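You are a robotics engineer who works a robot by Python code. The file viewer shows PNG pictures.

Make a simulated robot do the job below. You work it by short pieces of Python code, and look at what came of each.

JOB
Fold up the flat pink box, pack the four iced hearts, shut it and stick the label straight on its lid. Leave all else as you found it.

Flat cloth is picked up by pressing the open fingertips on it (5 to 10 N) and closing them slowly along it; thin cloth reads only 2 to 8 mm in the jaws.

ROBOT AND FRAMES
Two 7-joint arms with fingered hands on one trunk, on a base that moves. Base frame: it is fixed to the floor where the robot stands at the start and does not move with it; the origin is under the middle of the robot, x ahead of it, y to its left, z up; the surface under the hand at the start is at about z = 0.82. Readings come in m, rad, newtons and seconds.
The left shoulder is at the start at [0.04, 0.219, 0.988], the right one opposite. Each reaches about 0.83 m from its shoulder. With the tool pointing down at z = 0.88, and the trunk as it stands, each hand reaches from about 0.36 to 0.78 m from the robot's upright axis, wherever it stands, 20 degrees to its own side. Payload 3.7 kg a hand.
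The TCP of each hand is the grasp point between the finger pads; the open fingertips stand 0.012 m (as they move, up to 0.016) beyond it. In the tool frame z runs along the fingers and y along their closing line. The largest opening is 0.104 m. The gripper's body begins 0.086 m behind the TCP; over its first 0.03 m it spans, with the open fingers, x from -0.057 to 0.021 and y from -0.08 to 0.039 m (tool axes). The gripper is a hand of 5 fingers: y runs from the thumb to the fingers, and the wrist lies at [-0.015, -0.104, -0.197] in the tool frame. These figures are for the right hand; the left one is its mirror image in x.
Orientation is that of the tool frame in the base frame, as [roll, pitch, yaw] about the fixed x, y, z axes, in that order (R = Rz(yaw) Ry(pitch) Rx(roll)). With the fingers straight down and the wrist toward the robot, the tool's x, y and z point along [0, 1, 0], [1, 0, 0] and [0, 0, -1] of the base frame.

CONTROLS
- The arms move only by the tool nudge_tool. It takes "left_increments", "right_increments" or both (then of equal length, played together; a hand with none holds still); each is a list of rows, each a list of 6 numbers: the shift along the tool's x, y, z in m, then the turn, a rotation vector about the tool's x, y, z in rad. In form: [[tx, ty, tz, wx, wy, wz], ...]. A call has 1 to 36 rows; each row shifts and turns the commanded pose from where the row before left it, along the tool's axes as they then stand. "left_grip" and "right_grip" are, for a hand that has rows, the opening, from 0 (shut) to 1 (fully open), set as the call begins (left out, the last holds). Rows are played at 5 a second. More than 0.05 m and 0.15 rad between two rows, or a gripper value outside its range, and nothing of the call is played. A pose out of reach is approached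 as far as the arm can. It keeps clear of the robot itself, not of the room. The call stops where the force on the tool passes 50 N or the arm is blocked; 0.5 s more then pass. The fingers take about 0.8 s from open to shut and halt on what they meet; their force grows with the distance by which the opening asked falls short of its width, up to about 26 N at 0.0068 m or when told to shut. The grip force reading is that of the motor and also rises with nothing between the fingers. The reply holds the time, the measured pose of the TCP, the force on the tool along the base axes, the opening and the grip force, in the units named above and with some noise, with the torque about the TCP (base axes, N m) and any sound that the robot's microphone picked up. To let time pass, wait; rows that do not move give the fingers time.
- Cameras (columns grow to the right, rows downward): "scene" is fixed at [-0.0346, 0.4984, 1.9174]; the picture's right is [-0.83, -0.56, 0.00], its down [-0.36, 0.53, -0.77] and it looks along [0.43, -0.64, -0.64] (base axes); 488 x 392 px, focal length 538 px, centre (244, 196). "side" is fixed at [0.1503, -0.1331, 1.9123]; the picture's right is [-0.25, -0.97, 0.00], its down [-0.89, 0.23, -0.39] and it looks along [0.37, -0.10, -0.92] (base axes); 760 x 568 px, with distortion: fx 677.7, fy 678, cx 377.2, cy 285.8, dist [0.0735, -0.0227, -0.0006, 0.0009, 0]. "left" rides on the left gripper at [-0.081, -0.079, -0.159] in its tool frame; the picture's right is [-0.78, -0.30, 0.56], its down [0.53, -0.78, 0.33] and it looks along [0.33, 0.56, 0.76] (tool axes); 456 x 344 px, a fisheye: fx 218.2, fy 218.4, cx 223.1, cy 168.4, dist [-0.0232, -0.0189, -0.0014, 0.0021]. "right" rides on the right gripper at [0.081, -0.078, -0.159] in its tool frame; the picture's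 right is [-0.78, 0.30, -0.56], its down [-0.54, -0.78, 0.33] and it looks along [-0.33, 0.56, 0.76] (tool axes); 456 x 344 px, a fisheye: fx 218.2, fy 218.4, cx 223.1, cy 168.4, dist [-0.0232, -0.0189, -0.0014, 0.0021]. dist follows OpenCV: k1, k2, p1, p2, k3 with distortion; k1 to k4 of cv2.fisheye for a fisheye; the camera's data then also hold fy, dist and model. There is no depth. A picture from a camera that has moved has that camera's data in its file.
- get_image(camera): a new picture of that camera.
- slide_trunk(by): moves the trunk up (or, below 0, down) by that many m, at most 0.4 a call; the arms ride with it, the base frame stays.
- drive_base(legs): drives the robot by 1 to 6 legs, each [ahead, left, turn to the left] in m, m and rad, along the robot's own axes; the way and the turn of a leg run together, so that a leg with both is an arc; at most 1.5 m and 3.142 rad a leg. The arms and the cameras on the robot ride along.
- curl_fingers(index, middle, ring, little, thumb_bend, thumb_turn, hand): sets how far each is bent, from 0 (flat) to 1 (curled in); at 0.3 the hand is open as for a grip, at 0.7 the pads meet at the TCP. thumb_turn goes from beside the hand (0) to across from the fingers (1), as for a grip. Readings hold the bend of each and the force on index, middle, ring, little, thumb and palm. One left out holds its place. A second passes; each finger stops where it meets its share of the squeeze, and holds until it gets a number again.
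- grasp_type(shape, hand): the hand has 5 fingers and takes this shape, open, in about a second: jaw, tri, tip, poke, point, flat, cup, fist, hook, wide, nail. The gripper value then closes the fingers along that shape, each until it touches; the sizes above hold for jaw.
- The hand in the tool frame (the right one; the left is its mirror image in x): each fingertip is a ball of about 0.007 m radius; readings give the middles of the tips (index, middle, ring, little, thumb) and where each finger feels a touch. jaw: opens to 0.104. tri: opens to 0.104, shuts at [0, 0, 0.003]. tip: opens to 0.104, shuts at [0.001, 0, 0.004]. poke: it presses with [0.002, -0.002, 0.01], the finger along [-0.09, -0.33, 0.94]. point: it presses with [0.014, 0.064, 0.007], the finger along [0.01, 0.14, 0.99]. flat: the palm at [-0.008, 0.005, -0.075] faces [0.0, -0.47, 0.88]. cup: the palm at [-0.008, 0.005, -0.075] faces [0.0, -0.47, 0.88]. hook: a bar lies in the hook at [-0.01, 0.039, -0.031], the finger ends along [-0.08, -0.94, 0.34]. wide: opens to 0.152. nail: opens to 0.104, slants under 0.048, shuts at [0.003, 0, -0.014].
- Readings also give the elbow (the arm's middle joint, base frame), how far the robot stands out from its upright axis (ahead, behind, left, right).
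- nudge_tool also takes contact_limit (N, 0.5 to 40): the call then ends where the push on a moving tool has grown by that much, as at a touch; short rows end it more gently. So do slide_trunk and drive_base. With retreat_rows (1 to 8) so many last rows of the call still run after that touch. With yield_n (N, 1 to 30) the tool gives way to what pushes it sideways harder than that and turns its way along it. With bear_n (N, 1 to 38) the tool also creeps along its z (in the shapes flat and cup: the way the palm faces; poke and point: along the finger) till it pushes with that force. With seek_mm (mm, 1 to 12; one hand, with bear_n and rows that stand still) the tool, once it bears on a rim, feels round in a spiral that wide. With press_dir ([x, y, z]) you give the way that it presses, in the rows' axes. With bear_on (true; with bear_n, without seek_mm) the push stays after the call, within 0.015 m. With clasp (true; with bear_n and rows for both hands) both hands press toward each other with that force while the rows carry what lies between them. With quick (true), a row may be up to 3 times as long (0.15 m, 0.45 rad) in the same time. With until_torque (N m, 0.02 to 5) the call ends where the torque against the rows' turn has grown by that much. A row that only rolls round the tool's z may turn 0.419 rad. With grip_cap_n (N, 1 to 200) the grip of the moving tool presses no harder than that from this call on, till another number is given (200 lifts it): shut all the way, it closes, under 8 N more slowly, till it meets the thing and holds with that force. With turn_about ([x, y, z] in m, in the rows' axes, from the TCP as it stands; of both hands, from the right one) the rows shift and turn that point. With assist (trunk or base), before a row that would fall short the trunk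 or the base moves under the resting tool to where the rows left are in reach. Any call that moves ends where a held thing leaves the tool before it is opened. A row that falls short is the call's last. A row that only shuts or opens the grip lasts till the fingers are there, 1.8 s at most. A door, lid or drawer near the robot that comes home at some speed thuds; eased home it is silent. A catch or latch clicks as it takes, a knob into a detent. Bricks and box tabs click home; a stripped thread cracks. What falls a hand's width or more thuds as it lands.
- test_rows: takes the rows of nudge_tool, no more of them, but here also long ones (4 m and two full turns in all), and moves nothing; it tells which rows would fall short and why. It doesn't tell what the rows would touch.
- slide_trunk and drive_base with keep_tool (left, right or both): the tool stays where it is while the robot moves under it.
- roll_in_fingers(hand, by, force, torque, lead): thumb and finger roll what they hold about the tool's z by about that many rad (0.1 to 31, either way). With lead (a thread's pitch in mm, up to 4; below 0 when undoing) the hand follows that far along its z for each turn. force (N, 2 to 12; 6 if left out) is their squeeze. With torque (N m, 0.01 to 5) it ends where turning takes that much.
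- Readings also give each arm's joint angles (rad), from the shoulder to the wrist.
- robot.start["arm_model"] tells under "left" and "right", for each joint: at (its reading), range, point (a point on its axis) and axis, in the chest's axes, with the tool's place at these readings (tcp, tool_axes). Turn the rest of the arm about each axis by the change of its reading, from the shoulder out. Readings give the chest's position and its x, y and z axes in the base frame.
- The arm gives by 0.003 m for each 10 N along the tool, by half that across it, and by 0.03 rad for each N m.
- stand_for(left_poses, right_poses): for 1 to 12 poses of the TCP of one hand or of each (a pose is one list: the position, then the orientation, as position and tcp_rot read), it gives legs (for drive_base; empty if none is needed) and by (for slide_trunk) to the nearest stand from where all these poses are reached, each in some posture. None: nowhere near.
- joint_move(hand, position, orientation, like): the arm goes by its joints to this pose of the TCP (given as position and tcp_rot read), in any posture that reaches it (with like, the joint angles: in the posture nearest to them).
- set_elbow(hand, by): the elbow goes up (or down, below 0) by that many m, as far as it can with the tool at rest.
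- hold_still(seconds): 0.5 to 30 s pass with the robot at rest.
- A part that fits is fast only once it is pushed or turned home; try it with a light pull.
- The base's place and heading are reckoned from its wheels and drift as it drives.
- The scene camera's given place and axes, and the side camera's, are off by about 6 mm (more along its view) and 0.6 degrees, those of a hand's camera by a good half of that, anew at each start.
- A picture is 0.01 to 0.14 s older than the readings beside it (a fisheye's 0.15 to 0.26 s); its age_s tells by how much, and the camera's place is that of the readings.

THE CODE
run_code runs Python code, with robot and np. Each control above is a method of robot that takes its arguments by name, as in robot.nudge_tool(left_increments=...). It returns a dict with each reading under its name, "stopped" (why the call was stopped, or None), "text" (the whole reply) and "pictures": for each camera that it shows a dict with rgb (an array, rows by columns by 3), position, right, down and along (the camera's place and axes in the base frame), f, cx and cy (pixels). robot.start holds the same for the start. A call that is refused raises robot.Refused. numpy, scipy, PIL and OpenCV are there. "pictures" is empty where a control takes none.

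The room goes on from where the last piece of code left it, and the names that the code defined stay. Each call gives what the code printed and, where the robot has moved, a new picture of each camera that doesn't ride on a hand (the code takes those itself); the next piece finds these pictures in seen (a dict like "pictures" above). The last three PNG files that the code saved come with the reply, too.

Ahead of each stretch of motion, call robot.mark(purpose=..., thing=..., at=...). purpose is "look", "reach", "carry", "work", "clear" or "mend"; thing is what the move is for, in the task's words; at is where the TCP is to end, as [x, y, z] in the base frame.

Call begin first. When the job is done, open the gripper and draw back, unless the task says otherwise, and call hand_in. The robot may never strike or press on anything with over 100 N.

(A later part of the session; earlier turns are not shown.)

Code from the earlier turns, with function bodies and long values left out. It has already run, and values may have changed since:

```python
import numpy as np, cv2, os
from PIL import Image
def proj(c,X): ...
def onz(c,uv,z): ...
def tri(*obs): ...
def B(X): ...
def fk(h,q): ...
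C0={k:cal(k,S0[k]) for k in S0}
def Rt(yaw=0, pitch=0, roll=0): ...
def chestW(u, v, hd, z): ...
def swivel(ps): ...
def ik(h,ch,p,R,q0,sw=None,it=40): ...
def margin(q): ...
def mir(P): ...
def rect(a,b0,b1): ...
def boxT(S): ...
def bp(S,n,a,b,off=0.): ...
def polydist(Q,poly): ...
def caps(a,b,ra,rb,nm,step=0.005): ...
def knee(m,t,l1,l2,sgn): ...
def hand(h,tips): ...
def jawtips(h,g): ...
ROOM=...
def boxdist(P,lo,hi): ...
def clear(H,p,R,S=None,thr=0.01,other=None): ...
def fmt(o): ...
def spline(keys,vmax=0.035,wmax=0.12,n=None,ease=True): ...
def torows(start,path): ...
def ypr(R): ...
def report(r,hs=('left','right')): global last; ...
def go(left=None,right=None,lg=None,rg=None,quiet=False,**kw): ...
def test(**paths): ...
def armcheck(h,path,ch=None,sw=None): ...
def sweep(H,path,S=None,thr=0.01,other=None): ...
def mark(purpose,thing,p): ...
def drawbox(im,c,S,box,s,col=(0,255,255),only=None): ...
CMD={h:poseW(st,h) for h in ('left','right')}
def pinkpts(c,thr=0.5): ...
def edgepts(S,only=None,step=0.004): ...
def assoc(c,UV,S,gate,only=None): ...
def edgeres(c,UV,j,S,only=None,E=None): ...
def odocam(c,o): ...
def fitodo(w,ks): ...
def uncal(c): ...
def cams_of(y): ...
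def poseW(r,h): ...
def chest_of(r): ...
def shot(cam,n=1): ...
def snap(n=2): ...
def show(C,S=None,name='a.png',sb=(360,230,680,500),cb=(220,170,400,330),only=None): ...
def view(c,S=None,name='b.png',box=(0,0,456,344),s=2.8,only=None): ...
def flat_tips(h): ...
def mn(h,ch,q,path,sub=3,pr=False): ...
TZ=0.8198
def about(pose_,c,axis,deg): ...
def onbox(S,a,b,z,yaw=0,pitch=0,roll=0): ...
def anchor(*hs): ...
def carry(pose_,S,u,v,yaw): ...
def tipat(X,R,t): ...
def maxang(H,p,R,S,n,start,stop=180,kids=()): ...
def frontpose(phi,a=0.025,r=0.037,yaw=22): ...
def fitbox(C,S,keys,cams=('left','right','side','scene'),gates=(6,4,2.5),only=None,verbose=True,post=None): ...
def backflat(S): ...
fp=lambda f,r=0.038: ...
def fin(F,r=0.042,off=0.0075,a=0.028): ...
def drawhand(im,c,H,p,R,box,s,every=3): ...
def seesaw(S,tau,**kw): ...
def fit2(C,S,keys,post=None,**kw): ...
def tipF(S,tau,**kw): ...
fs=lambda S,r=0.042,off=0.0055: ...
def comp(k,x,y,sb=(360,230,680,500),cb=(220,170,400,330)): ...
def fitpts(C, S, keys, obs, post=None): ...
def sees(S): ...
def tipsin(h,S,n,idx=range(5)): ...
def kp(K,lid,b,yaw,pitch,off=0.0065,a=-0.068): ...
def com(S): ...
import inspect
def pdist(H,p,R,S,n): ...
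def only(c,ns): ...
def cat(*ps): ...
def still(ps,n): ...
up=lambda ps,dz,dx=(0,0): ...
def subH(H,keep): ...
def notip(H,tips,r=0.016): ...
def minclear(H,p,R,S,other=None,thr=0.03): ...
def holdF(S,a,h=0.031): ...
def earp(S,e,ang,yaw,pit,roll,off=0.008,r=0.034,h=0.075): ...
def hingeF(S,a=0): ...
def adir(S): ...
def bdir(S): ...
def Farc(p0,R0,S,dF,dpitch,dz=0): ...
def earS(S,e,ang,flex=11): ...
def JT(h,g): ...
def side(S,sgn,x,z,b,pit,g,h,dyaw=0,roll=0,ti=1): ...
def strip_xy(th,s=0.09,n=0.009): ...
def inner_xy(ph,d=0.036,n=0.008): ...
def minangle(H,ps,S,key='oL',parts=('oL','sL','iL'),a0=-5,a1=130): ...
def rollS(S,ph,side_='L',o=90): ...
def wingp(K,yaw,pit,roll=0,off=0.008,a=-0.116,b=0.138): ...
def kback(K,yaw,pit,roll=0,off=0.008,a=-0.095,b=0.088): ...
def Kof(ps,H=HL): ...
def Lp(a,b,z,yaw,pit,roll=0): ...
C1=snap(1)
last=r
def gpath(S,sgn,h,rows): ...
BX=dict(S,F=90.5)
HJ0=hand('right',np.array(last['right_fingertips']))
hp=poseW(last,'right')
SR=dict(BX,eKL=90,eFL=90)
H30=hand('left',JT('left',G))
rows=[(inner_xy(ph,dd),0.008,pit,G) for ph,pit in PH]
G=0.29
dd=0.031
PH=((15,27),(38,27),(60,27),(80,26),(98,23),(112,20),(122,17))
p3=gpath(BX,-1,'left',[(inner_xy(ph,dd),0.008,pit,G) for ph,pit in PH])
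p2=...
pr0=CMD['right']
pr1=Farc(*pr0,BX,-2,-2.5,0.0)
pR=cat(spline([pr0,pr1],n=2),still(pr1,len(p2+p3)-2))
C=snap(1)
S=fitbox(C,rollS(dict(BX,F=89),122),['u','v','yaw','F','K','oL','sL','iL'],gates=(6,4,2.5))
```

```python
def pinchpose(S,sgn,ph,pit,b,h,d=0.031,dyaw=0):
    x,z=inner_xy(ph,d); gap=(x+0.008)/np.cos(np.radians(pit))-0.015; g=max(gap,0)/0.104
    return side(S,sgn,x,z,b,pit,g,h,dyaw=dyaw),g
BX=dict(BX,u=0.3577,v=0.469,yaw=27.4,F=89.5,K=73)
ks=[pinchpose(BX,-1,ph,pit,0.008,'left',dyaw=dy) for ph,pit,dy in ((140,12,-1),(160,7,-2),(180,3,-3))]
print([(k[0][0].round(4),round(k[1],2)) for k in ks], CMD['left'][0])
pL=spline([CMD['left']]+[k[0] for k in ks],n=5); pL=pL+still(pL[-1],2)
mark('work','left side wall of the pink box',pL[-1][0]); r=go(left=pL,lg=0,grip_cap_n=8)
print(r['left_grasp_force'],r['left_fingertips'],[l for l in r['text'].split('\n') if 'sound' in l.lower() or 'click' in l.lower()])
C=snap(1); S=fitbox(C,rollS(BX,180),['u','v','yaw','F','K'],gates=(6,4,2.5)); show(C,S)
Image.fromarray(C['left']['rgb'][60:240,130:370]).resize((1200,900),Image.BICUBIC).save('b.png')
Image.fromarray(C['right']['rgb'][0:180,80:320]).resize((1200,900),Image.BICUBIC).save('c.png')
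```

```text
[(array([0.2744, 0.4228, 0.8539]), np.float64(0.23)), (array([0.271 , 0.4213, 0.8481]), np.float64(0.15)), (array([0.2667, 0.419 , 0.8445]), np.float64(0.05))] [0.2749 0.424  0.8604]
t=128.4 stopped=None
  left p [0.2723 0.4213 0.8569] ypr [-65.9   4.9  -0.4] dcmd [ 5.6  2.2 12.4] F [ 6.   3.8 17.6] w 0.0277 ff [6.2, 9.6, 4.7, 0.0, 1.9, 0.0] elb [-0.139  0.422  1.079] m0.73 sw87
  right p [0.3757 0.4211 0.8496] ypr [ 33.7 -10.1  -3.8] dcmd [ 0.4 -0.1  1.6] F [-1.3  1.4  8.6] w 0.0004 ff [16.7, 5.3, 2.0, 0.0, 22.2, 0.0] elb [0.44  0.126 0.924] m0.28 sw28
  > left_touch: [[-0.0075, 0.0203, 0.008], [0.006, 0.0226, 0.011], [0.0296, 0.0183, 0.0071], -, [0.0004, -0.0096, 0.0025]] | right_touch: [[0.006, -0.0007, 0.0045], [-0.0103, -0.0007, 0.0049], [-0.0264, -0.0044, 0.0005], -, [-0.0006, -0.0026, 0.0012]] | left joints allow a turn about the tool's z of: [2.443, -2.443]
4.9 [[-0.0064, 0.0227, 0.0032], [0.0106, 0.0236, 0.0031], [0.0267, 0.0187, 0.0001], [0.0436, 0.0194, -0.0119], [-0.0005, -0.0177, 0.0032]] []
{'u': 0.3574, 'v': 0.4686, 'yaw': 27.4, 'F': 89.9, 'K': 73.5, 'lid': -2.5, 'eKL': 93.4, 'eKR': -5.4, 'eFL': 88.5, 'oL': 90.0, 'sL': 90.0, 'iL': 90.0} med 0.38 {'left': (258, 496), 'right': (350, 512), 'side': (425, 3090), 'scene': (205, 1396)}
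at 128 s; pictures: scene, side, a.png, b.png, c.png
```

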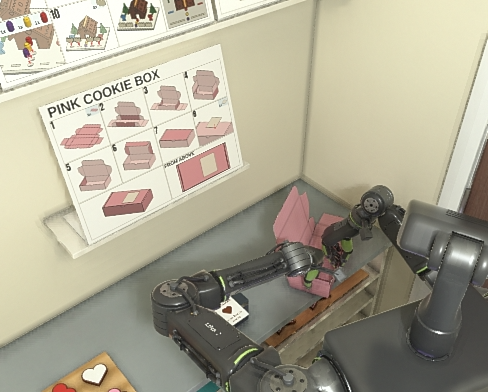

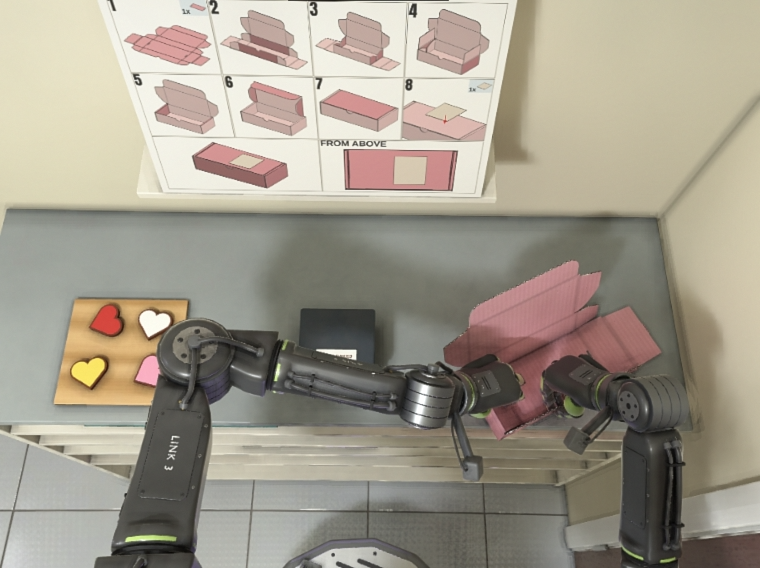

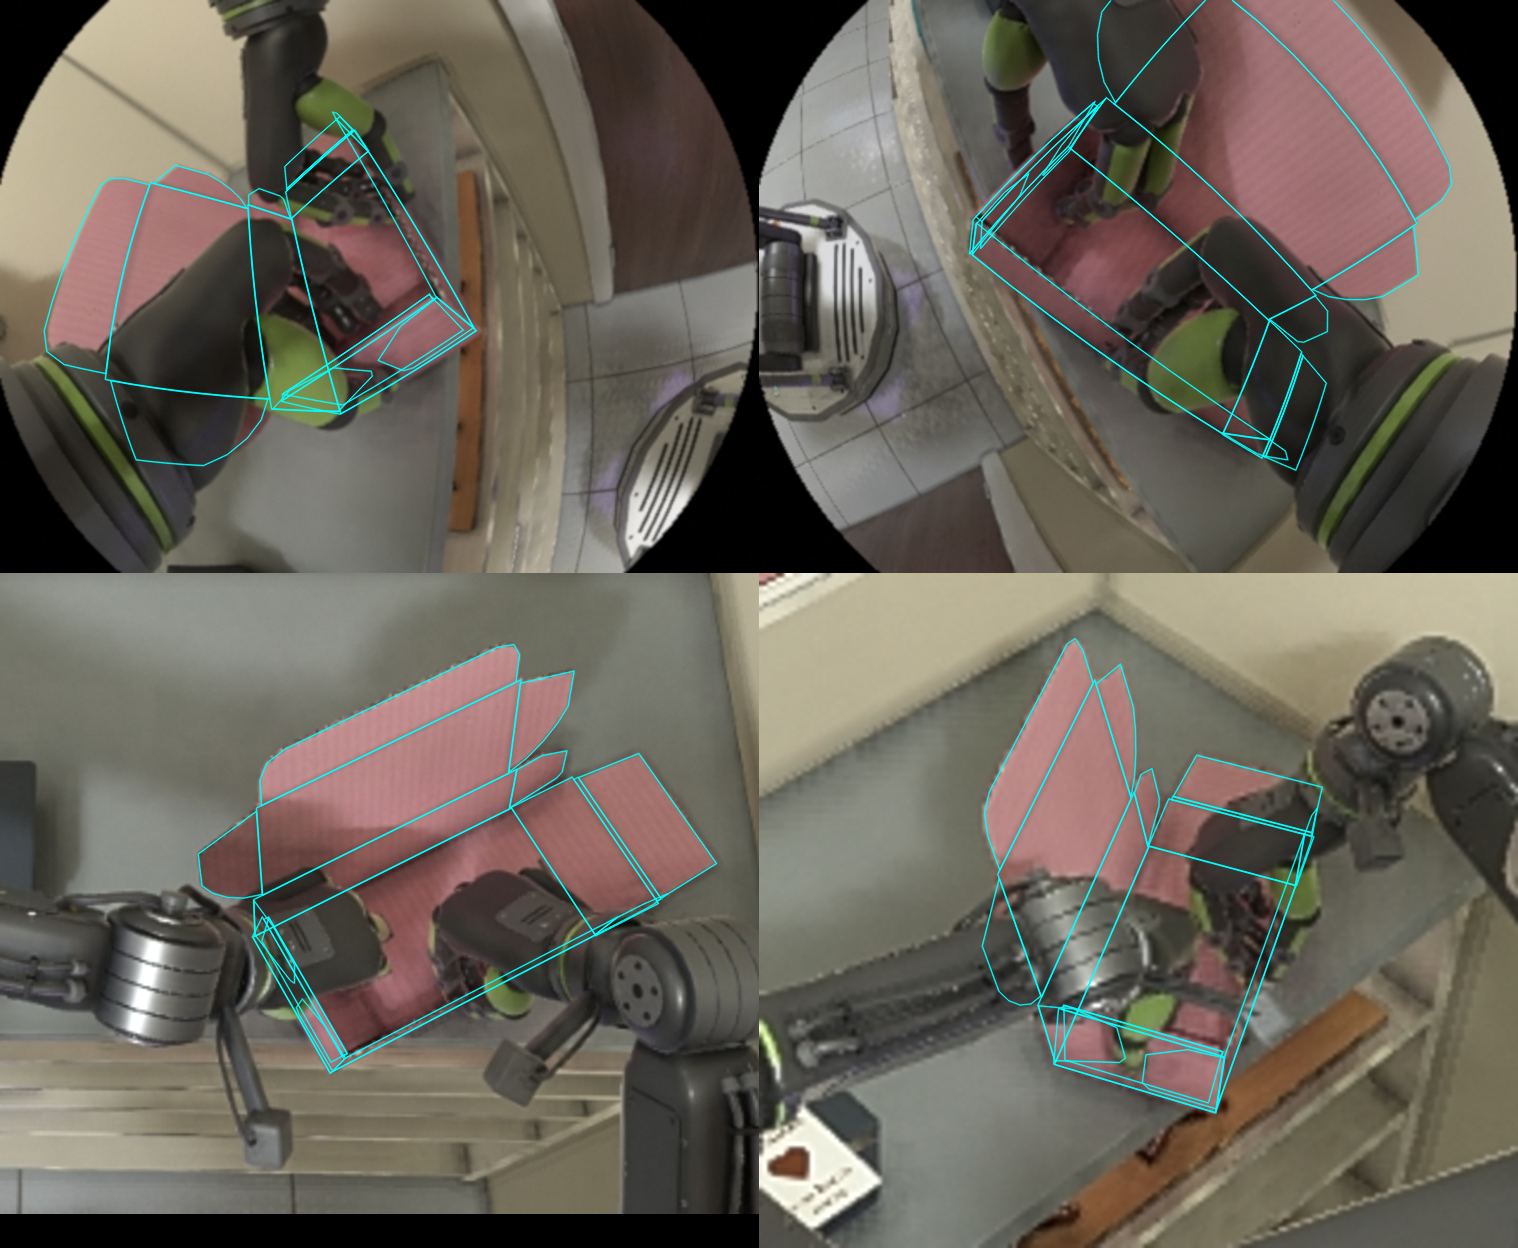

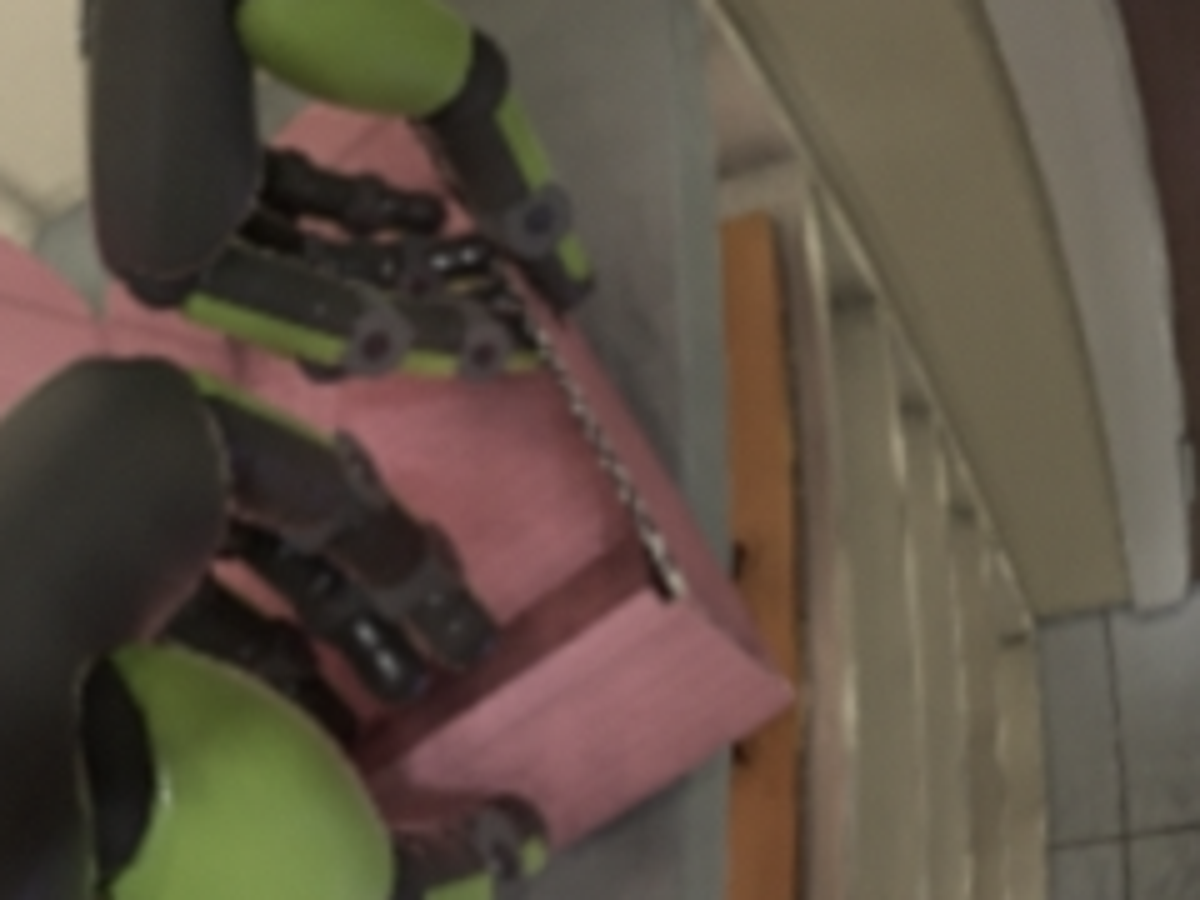

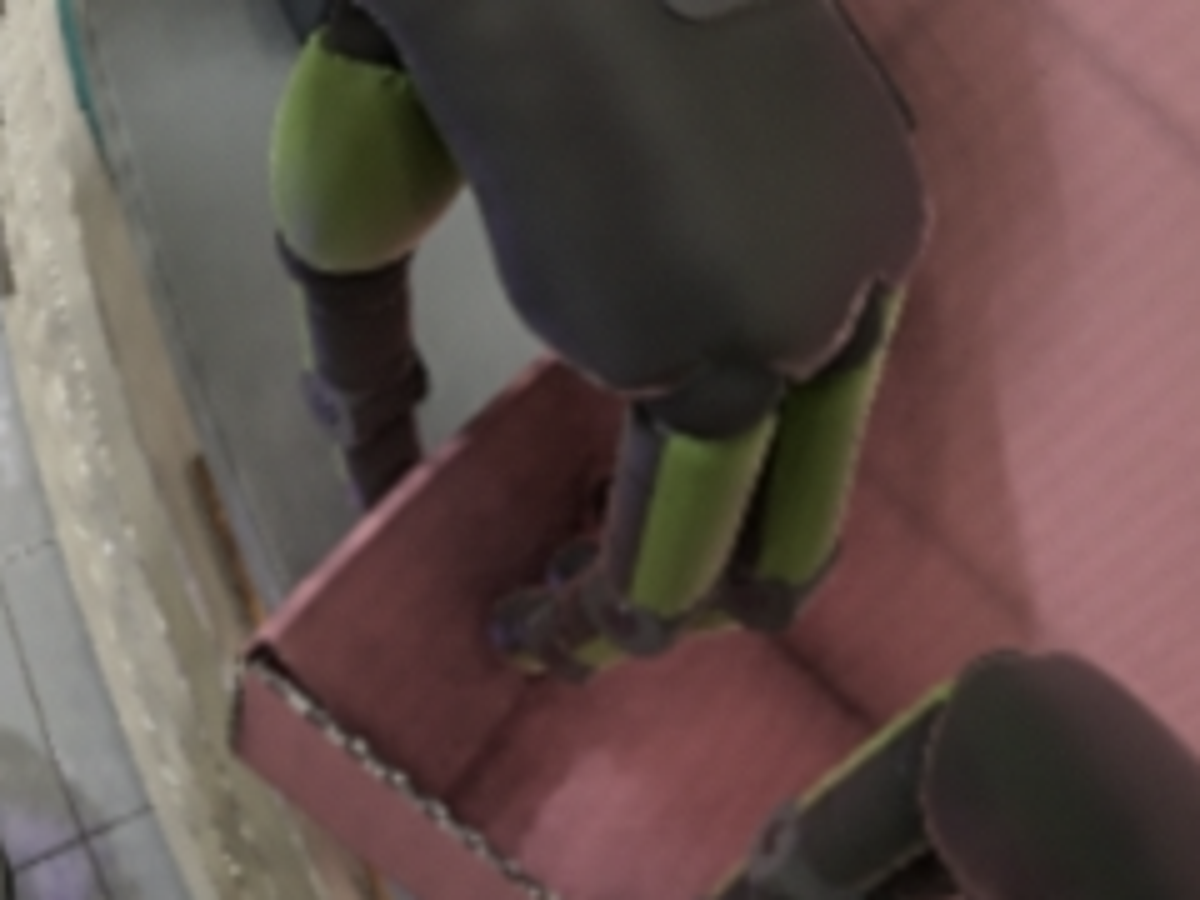

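```python
print(last['left_moment'], last['right_moment'])
tipsin('left',BX,'base')
for K in (73,76,80,84,88): print(K, 'ear corner z,b',round(0.047*np.sin(np.radians(K))+0.0223*np.cos(np.radians(K)),4))
HJ0=hand('right',np.array(last['right_fingertips'])); hp=poseW(last,'right')
SU=dict(BX,K=90,eKL=90,eFL=90,lid=-2)
for ph,pit in ((125,16),(150,9),(180,3)):
  for b,dy,ro in ((0.008,0,0),(0.0,0,0),(-0.004,0,0),(0.004,8,0),(0.004,0,-8),(0.004,6,-6)):
    x,z=inner_xy(ph,0.031); g=max((x+0.008)/np.cos(np.radians(pit))-0.015,0)/0.104
    ps=side(BX,-1,x,z,b,pit,g,'left',dyaw=dy,roll=ro); c=clear(hand('left',JT('left',g)),*ps,rollS(SU,ph),thr=0.012,other=(HJ0,*hp))
    print(ph,b,dy,ro,fmt(only(c,('other','wL','lid','K','F'))))
Image.fromarray(C['scene']['rgb'][255:305,275:345]).resize((1120,800),Image.BICUBIC).save('a.png')
Image.fromarray(C['right']['rgb'][110:170,115:175]).resize((900,900),Image.BICUBIC).save('b.png')
Image.fromarray(C['left']['rgb'][160:220,235:295]).resize((900,900),Image.BICUBIC).save('c.png')
```

```text
[-0.44, -0.23, -0.04] [0.01, -0.05, -0.01]
left 0 [0.2958 0.4248 0.8556] in base [-0.0753 -0.0108  0.0351]
left 1 [0.2896 0.4407 0.8559] in base [-0.0735  0.0062  0.0354]
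left 2 [0.2784 0.4532 0.8586] in base [-0.0777  0.0225  0.038 ]
left 3 [0.2712 0.4684 0.8707] in base [-0.0771  0.0393  0.0502]
left 4 [0.2566 0.4137 0.8522] in base [-0.1152 -0.0026  0.0316]
73 ear corner z,b 0.0515
76 ear corner z,b 0.051
80 ear corner z,b 0.0502
84 ear corner z,b 0.0491
88 ear corner z,b 0.0477
125 0.008 0 0 K/little:8 lid/little:2 lid/little1:0 lid/palm:0 other/index:11 other/index1:11 other/middle:8 other/middle1:8 wL/little1:1 wL/palm:0
125 0.0 0 0 lid/little:10 lid/little1:8 lid/palm:8 other/index:11 other/index1:11 other/middle:4 other/middle1:4 wL/little1:8 wL/palm:8
125 -0.004 0 0 other/index:11 other/index1:11 other/middle:2 other/middle1:2
125 0.004 8 0 K/little:12 lid/little:6 lid/little1:6 lid/palm:8 other/index:8 other/index1:8 other/middle:7 other/middle1:7 wL/little1:7 wL/palm:8
125 0.004 0 -8 lid/little:12 other/index:11 other/index1:11 other/middle:4 other/middle1:4
125 0.004 6 -6 lid/little:11 lid/little1:11 other/index:8 other/index1:8 other/middle:5 other/middle1:5
150 0.008 0 0 K/little:4 lid/little:2 lid/little1:-0 lid/palm:-0 other/middle:11 other/middle1:11 wL/little1:3 wL/palm:1
150 0.0 0 0 lid/little:10 lid/little1:8 lid/palm:8 other/middle:7 other/middle1:7 wL/little1:10 wL/palm:9
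150 -0.004 0 0 lid/little1:12 lid/palm:12 other/middle:5 other/middle1:5
150 0.004 8 0 K/little:8 lid/little:4 lid/little1:4 lid/palm:5 other/index:10 other/index1:10 other/middle:11 other/middle1:11 wL/little1:6 wL/palm:6
150 0.004 0 -8 K/little:11 lid/little:11 other/middle:7 other/middle1:7
150 0.004 6 -6 K/little:11 lid/little:9 lid/little1:9 other/index:10 other/index1:10 other/middle:8 other/middle1:8
180 0.008 0 0 K/little:3 K/little1:7 lid/little:1 lid/little1:-1 lid/palm:-0 wL/little:9 wL/little1:4 wL/palm:0
180 0.0 0 0 K/little:11 lid/little:9 lid/little1:7 lid/palm:8 wL/little1:10 wL/palm:8
180 -0.004 0 0 lid/little1:11 lid/palm:12
180 0.004 8 0 K/little:5 K/little1:8 lid/little:3 lid/little1:3 lid/palm:3 wL/little:9 wL/little1:4 wL/palm:4
180 0.004 0 -8 K/little:11 lid/little:11 lid/little1:12
180 0.004 6 -6 K/little:9 lid/little:8 lid/little1:8 lid/palm:12 wL/little:12
at 128 s; pictures: a.png, b.png, c.png
```

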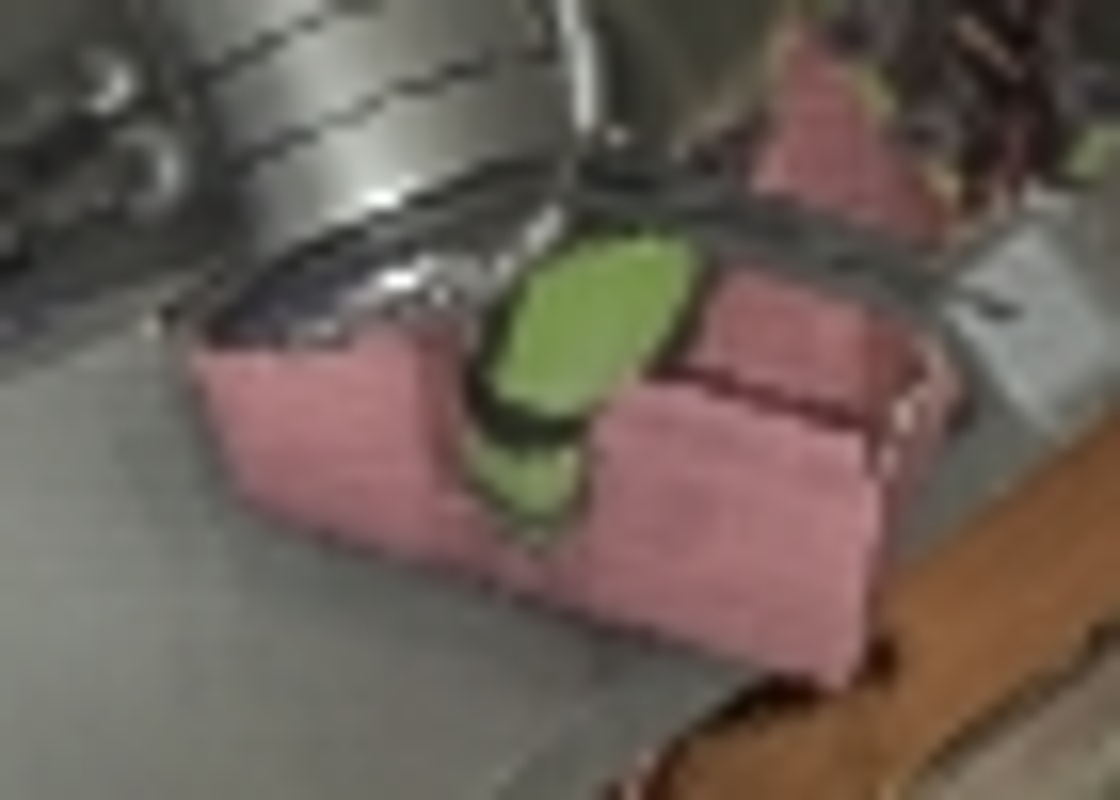

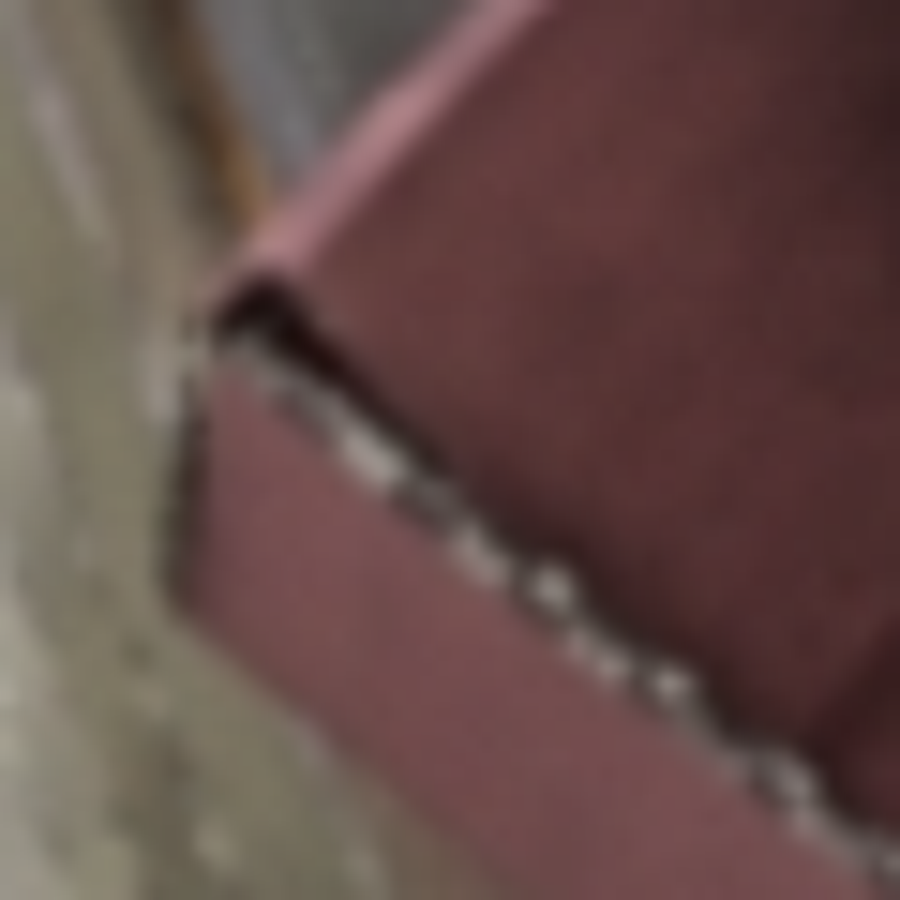

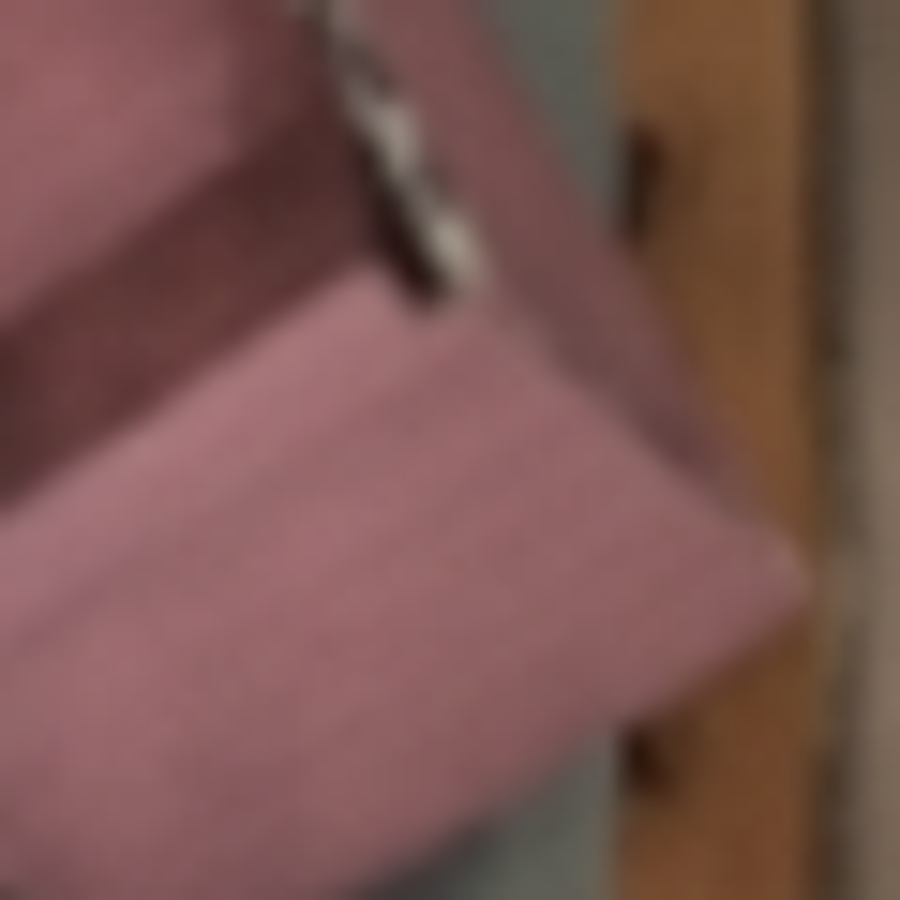

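```python
def overlay(c,segs,box,s,name):
    im=np.array(Image.fromarray(c['rgb'][box[1]:box[3],box[0]:box[2]]).resize((int((box[2]-box[0])*s),int((box[3]-box[1])*s)),Image.BICUBIC))
    im=np.clip(255*(im/255.)**0.6,0,255).astype(np.uint8).copy()
    for A_,B_ in segs:
        P_=np.linspace(A_,B_,12); uv=np.array([projW(c,x) for x in P_]); uv=((uv+0.5-np.array(box[:2]))*s-0.5)
        cv2.polylines(im,[np.round(uv*8).astype(np.int32)],False,(0,255,255),1,cv2.LINE_AA,3)
    if name: Image.fromarray(im).save(name)
    return im
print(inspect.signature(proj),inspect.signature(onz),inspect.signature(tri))
projW=lambda c,x: np.asarray(proj(c,np.asarray(x))).ravel()[:2]
print(projW(C['side'],bp(BX,'base',0,0,0)), C['side']['position'])
def boxsegs(lo,hi):
    import itertools
    V=[np.array(v) for v in itertools.product(*zip(lo,hi))]
    return [(V[i],V[j]) for i in range(8) for j in range(i) if np.sum(V[i]!=V[j])==1]
DS=boxsegs([-0.032,0.455,TZ],[0.089,0.567,0.893])
print({k:projW(C1[k],[0.06,0.5,0.87]).round() for k in C1},{k:projW(C0[k],[0.06,0.5,0.87]).round() for k in C0} if isinstance(C0,dict) and 'side' in C0 else None)
```

```text
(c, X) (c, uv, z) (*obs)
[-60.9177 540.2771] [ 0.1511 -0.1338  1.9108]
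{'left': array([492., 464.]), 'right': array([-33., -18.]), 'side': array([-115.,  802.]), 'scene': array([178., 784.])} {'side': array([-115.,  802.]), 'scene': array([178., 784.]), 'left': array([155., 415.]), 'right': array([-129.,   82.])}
at 128 s; pictures: none, as the robot has not moved
```

```python
projW=lambda c,x: np.asarray(proj(c,B(np.asarray(x,float)))).ravel()[:2]
print(projW(C['side'],bp(BX,'base',0,0,0)))
print({k:projW(C1[k],[0.06,0.5,0.87]).round() for k in C1},{k:projW(C[k],[0.06,0.5,0.87]).round() for k in C},{k:projW(C0[k],[0.06,0.5,0.87]).round() for k in C0})
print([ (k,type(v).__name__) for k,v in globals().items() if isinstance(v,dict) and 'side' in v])
```

```text
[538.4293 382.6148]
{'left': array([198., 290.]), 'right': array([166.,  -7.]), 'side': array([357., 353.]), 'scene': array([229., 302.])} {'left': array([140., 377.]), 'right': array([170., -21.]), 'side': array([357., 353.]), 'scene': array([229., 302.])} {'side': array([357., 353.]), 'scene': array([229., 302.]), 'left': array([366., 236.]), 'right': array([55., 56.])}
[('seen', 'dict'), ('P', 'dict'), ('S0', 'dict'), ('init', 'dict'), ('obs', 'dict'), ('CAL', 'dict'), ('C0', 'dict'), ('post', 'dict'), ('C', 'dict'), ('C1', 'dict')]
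at 128 s; pictures: none, as the robot has not moved
```

```python
i1=overlay(C1['left'],DS,(110,230,290,344),4,None); i2=overlay(C1['side'],DS,(285,290,405,410),5,None); i3=overlay(C0['left'],DS,(290,150,430,290),4,None); i4=overlay(C0['scene'],DS,(175,265,260,350),7,None); i5=overlay(C0['right'],DS,(0,10,120,130),5,None)
def tile(ims,cols=2):
    h=max(i.shape[0] for i in ims); w=max(i.shape[1] for i in ims); rows=(len(ims)+cols-1)//cols
    o=np.zeros((h*rows,w*cols,3),np.uint8)
    for k,i in enumerate(ims): o[(k//cols)*h:(k//cols)*h+i.shape[0],(k%cols)*w:(k%cols)*w+i.shape[1]]=i
    return o
i2=overlay(C0['side'],DS,(285,290,405,410),5,None)
Image.fromarray(tile([i1,i2,i3,i4])).save('a.png'); Image.fromarray(i5).save('b.png')
```

```text
at 128 s; pictures: a.png, b.png
```

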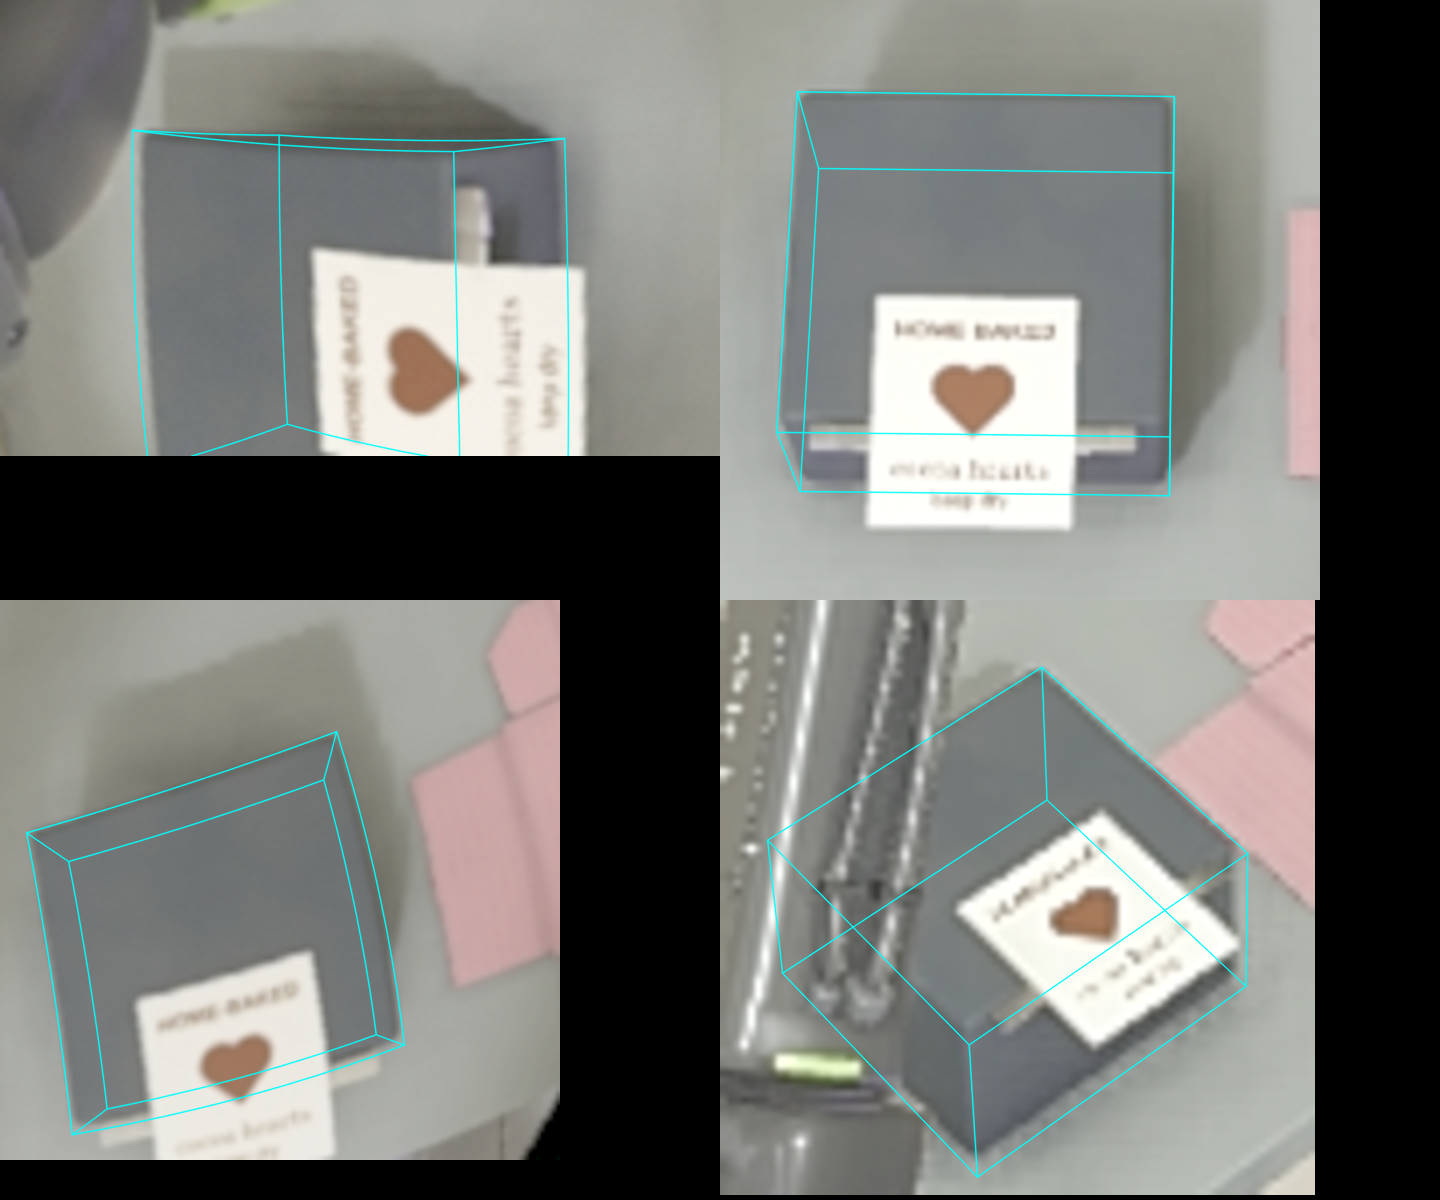

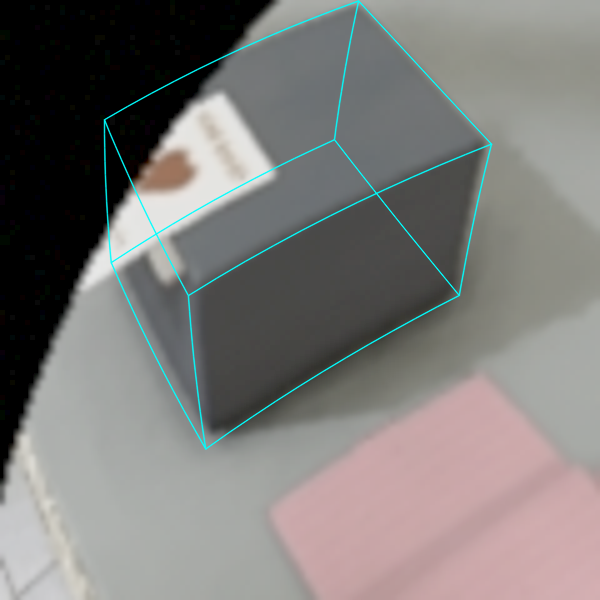

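```python
ROOM['disp']=([-0.030,0.458,0.8],[0.0875,0.566,0.894])
def jig(psi,ac,bb):
    S_=dict(u=0,v=0,yaw=psi); c=np.array([0.087,0.459,0])-ac*adir(S_)-bb*bdir(S_); return c[0],c[1],psi
G=0.30; H30=hand('left',JT('left',G))
Lrel=side(BX,-1,*inner_xy(116,0.031),0.003,19,G,'left',dyaw=4,roll=-3)
print(fmt(clear(H30,*Lrel,rollS(dict(BX,K=90,eKL=90,eFL=90),116),thr=0.012,other=(HJ0,*hp))))
pr0=CMD['right']; Rrel=up(pr0,0.0015); print(pr0[0],hp[0])
J0=jig(70,-0.075,0.085); J1=jig(70,-0.075,0.056); print(J0,J1)
st=[(BX['u'],BX['v'],BX['yaw']),(0.29,0.485,46),(0.225,0.494,64),J0,J1]
from scipy.interpolate import PchipInterpolator as PC
def boxpath(st,n):
    st=np.array(st,float); d=np.r_[0,np.cumsum(np.hypot(np.hypot(np.diff(st[:,0]),np.diff(st[:,1])),np.radians(np.diff(st[:,2]))*0.15))]
    t=np.arange(1,n+1)/n; s=(3*t**2-2*t**3)*d[-1]; return PC(d,st)(s)
bpth=boxpath(st,15)
pL=[(0.5*(CMD['left'][0]+Lrel[0]),Rt(*(0.5*(ypr(CMD['left'][1])+ypr(Lrel[1]))))),Lrel]+[carry(Lrel,BX,*q) for q in bpth]
pR=[Rrel,Rrel]+[carry(Rrel,BX,*q) for q in bpth]
for i in (5,8,11,14):
    S_=rollS(dict(BX,u=bpth[i][0],v=bpth[i][1],yaw=bpth[i][2]),116); print(bpth[i].round(3),fmt(only(clear(H30,*pL[i+2],S_,thr=0.03),list(ROOM))),'|',fmt(only(clear(HJ0,*pR[i+2],S_,thr=0.03),list(ROOM))))
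armcheck('left',pL); armcheck('right',pR); test(left=pL,right=pR)
```

```text
eFL/thumb:2 eKL/thumb:10 iL/index:-1 iL/middle:-1 iL/ring:3 lid/little:10 lid/little1:10 oL/thumb:1 other/index:10 other/index1:10 other/middle:5 other/middle1:5 sL/thumb:11 wL/little1:12 wL/palm:12
[0.3753 0.4212 0.848 ] [0.3757 0.4211 0.8496]
(np.float64(0.1925253835162274), np.float64(0.5004052343762613), 70) (np.float64(0.16527429751343603), np.float64(0.5103238185327057), 70)
[ 0.293  0.485 45.231] counter/thumb:26 | counter/index:20 counter/middle:17 counter/ring:20 counter/thumb:23
[ 0.238  0.492 60.861] counter/thumb:27 | counter/index:20 counter/middle:17 counter/ring:20 counter/thumb:23
[ 0.188  0.502 70.   ] counter/thumb:26 | counter/index:20 counter/middle:17 counter/ring:20 counter/thumb:23
[ 0.165  0.51  70.   ] counter/thumb:26 disp/little:14 disp/little1:23 disp/ring:29 | counter/index:20 counter/middle:17 counter/ring:20 counter/thumb:23
left ik err 0.000 margin 0.19 elbow u max -0.117 [ 1.29  0.45 -1.81  2.22  0.22 -1.79  1.82]
right ik err 0.000 margin 0.24 elbow u max 0.437 [ 0.97 -0.03 -0.61  1.07  0.96 -1.72 -0.96]
test: every row is in reach
left fingertips at the last pose, as now bent (base frame): [[0.389, -0.259, 0.866], [0.398, -0.244, 0.868], [0.401, -0.228, 0.87], [0.405, -0.212, 0.882], [0.359, -0.234, 0.854]]
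right fingertips at the last pose, as now bent (base frame): [[0.416, -0.321, 0.843], [0.43, -0.329, 0.841], [0.444, -0.338, 0.844], [0.459, -0.343, 0.854], [0.415, -0.333, 0.846]]
at 128 s; pictures: scene, side
```

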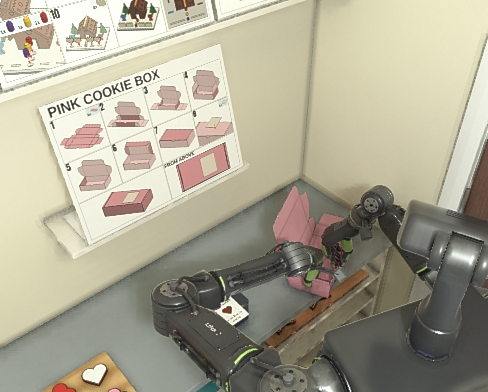

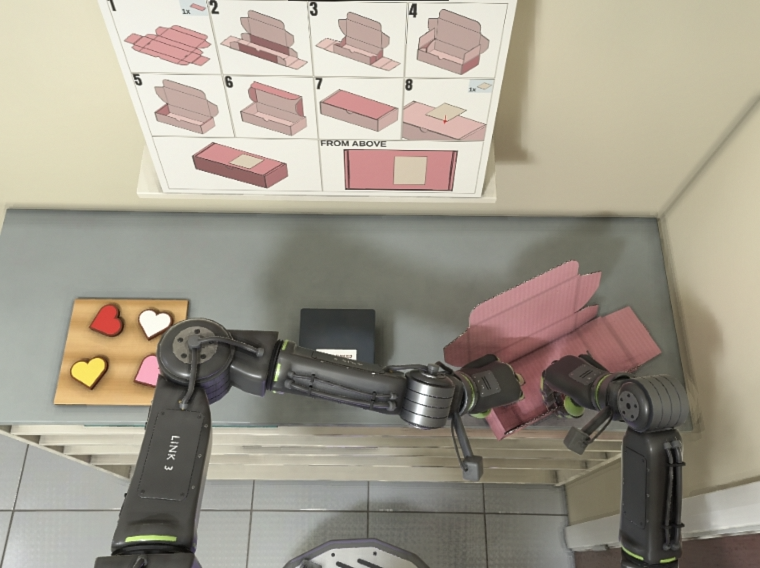

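```python
J0=jig(70,-0.075,0.080)
st=[(BX['u'],BX['v'],BX['yaw']),(0.29,0.485,46),(0.225,0.494,63),J0]
bpth=boxpath(st,13)
pL=[(0.5*(CMD['left'][0]+Lrel[0]),Rt(*(0.5*(ypr(CMD['left'][1])+ypr(Lrel[1]))))),Lrel]+[carry(Lrel,BX,*q) for q in bpth]
pR=[Rrel,Rrel]+[carry(Rrel,BX,*q) for q in bpth]
mark('mend','pink box: back wall upright against the dispenser',pR[-1][0]); r=go(left=pL,right=pR,lg=G)
BJ=rollS(dict(BX,u=J0[0],v=J0[1],yaw=70),116)
SB2=(300,200,620,470); CB2=(190,180,370,340)
C=snap(1); S=fitbox(C,BJ,['u','v','yaw','F','K','lid'],gates=(12,8,4,2.5)); show(C,S,'a.png',SB2,CB2)
```

```text
Traceback (most recent call last):
  File "code113", line 6, in <module>
    mark('mend','pink box: back wall upright against the dispenser',pR[-1][0]); r=go(left=pL,right=pR,lg=G)
                                                                                  ~~^^^^^^^^^^^^^^^^^^^^^^^
Refused: row 1 steps farther than a row can; nothing moved
at 128 s; pictures: scene, side
```

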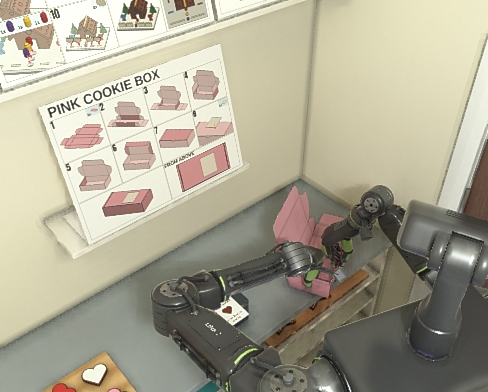

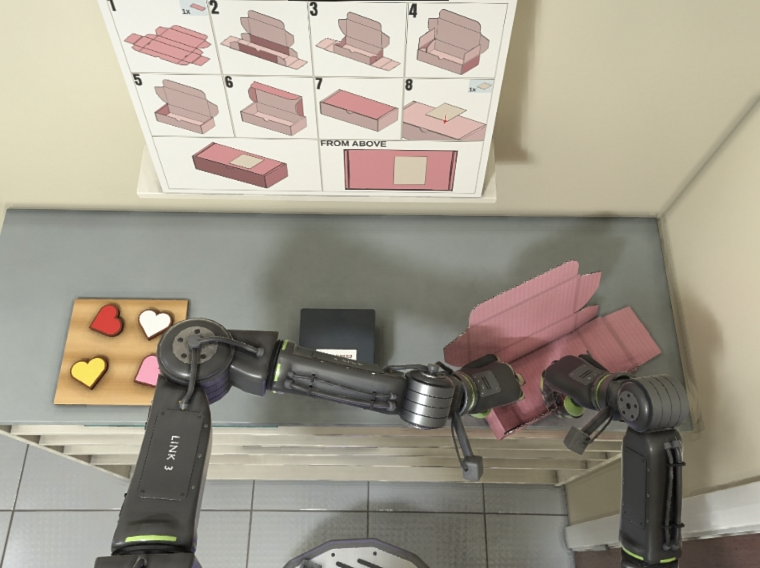

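```python
print(CMD['left'][0],CMD['right'][0])
assert np.allclose(CMD['left'][0],[0.2667,0.419,0.8445],atol=3e-4) and np.allclose(CMD['right'][0],pr0[0])
pL=spline([CMD['left'],Lrel],n=3,ease=False)+[carry(Lrel,BX,*q) for q in bpth]
pR=[Rrel]*3+[carry(Rrel,BX,*q) for q in bpth]
r=go(left=pL,right=pR,lg=G)
BJ=rollS(dict(BX,u=J0[0],v=J0[1],yaw=70),116)
SB2=(300,200,620,470); CB2=(190,180,370,340)
C=snap(1); S=fitbox(C,BJ,['u','v','yaw','F','K','lid'],gates=(12,8,4,2.5)); show(C,S,'a.png',SB2,CB2)
```

```text
[0.2667 0.419  0.8445] [0.3753 0.4212 0.848 ]
t=132.1 stopped=None
  left p [0.1641 0.411  0.8625] ypr [-16.   18.9  -3.2] dcmd [-0.8 -0.8  0.3] F [-0.  -0.2  1.8] w 0.0275 ff [0.0, 0.0, 1.2, 0.0, 0.4, 0.1] elb [-0.152  0.384  0.994] m0.14 sw70
  right p [0.2335 0.481  0.8502] ypr [ 75.9 -10.2  -4.1] dcmd [0.3 2.1 0.7] F [ 2.7 -0.2  7.7] w 0.0004 ff [15.5, 2.8, 2.0, 0.1, 23.0, 0.0] elb [0.387 0.222 0.997] m0.39 sw43
  > left_touch: [-, -, [0.0297, 0.0126, 0.006], -, [-0.0009, -0.0151, 0.0054]] | right_touch: [[0.0066, -0.0002, 0.0043], [-0.0103, -0.0023, 0.0036], [-0.0273, -0.0049, 0.0015], -, [0.0, -0.0038, 0.0007]] | left joints allow a turn about the tool's z of: [4.887, -0.175] | right joints allow a turn about the tool's z of: [2.094, -0.698]
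{'u': 0.1921, 'v': 0.5044, 'yaw': 68.1, 'F': 91.2, 'K': 73.0, 'lid': -1.6, 'eKL': 93.4, 'eKR': -5.4, 'eFL': 88.5, 'oL': 90.0, 'sL': 58.0, 'iL': 58.0} med 0.23 {'left': (177, 642), 'right': (267, 517), 'side': (391, 3004), 'scene': (138, 1284)}
at 132 s; pictures: scene, side, a.png
```

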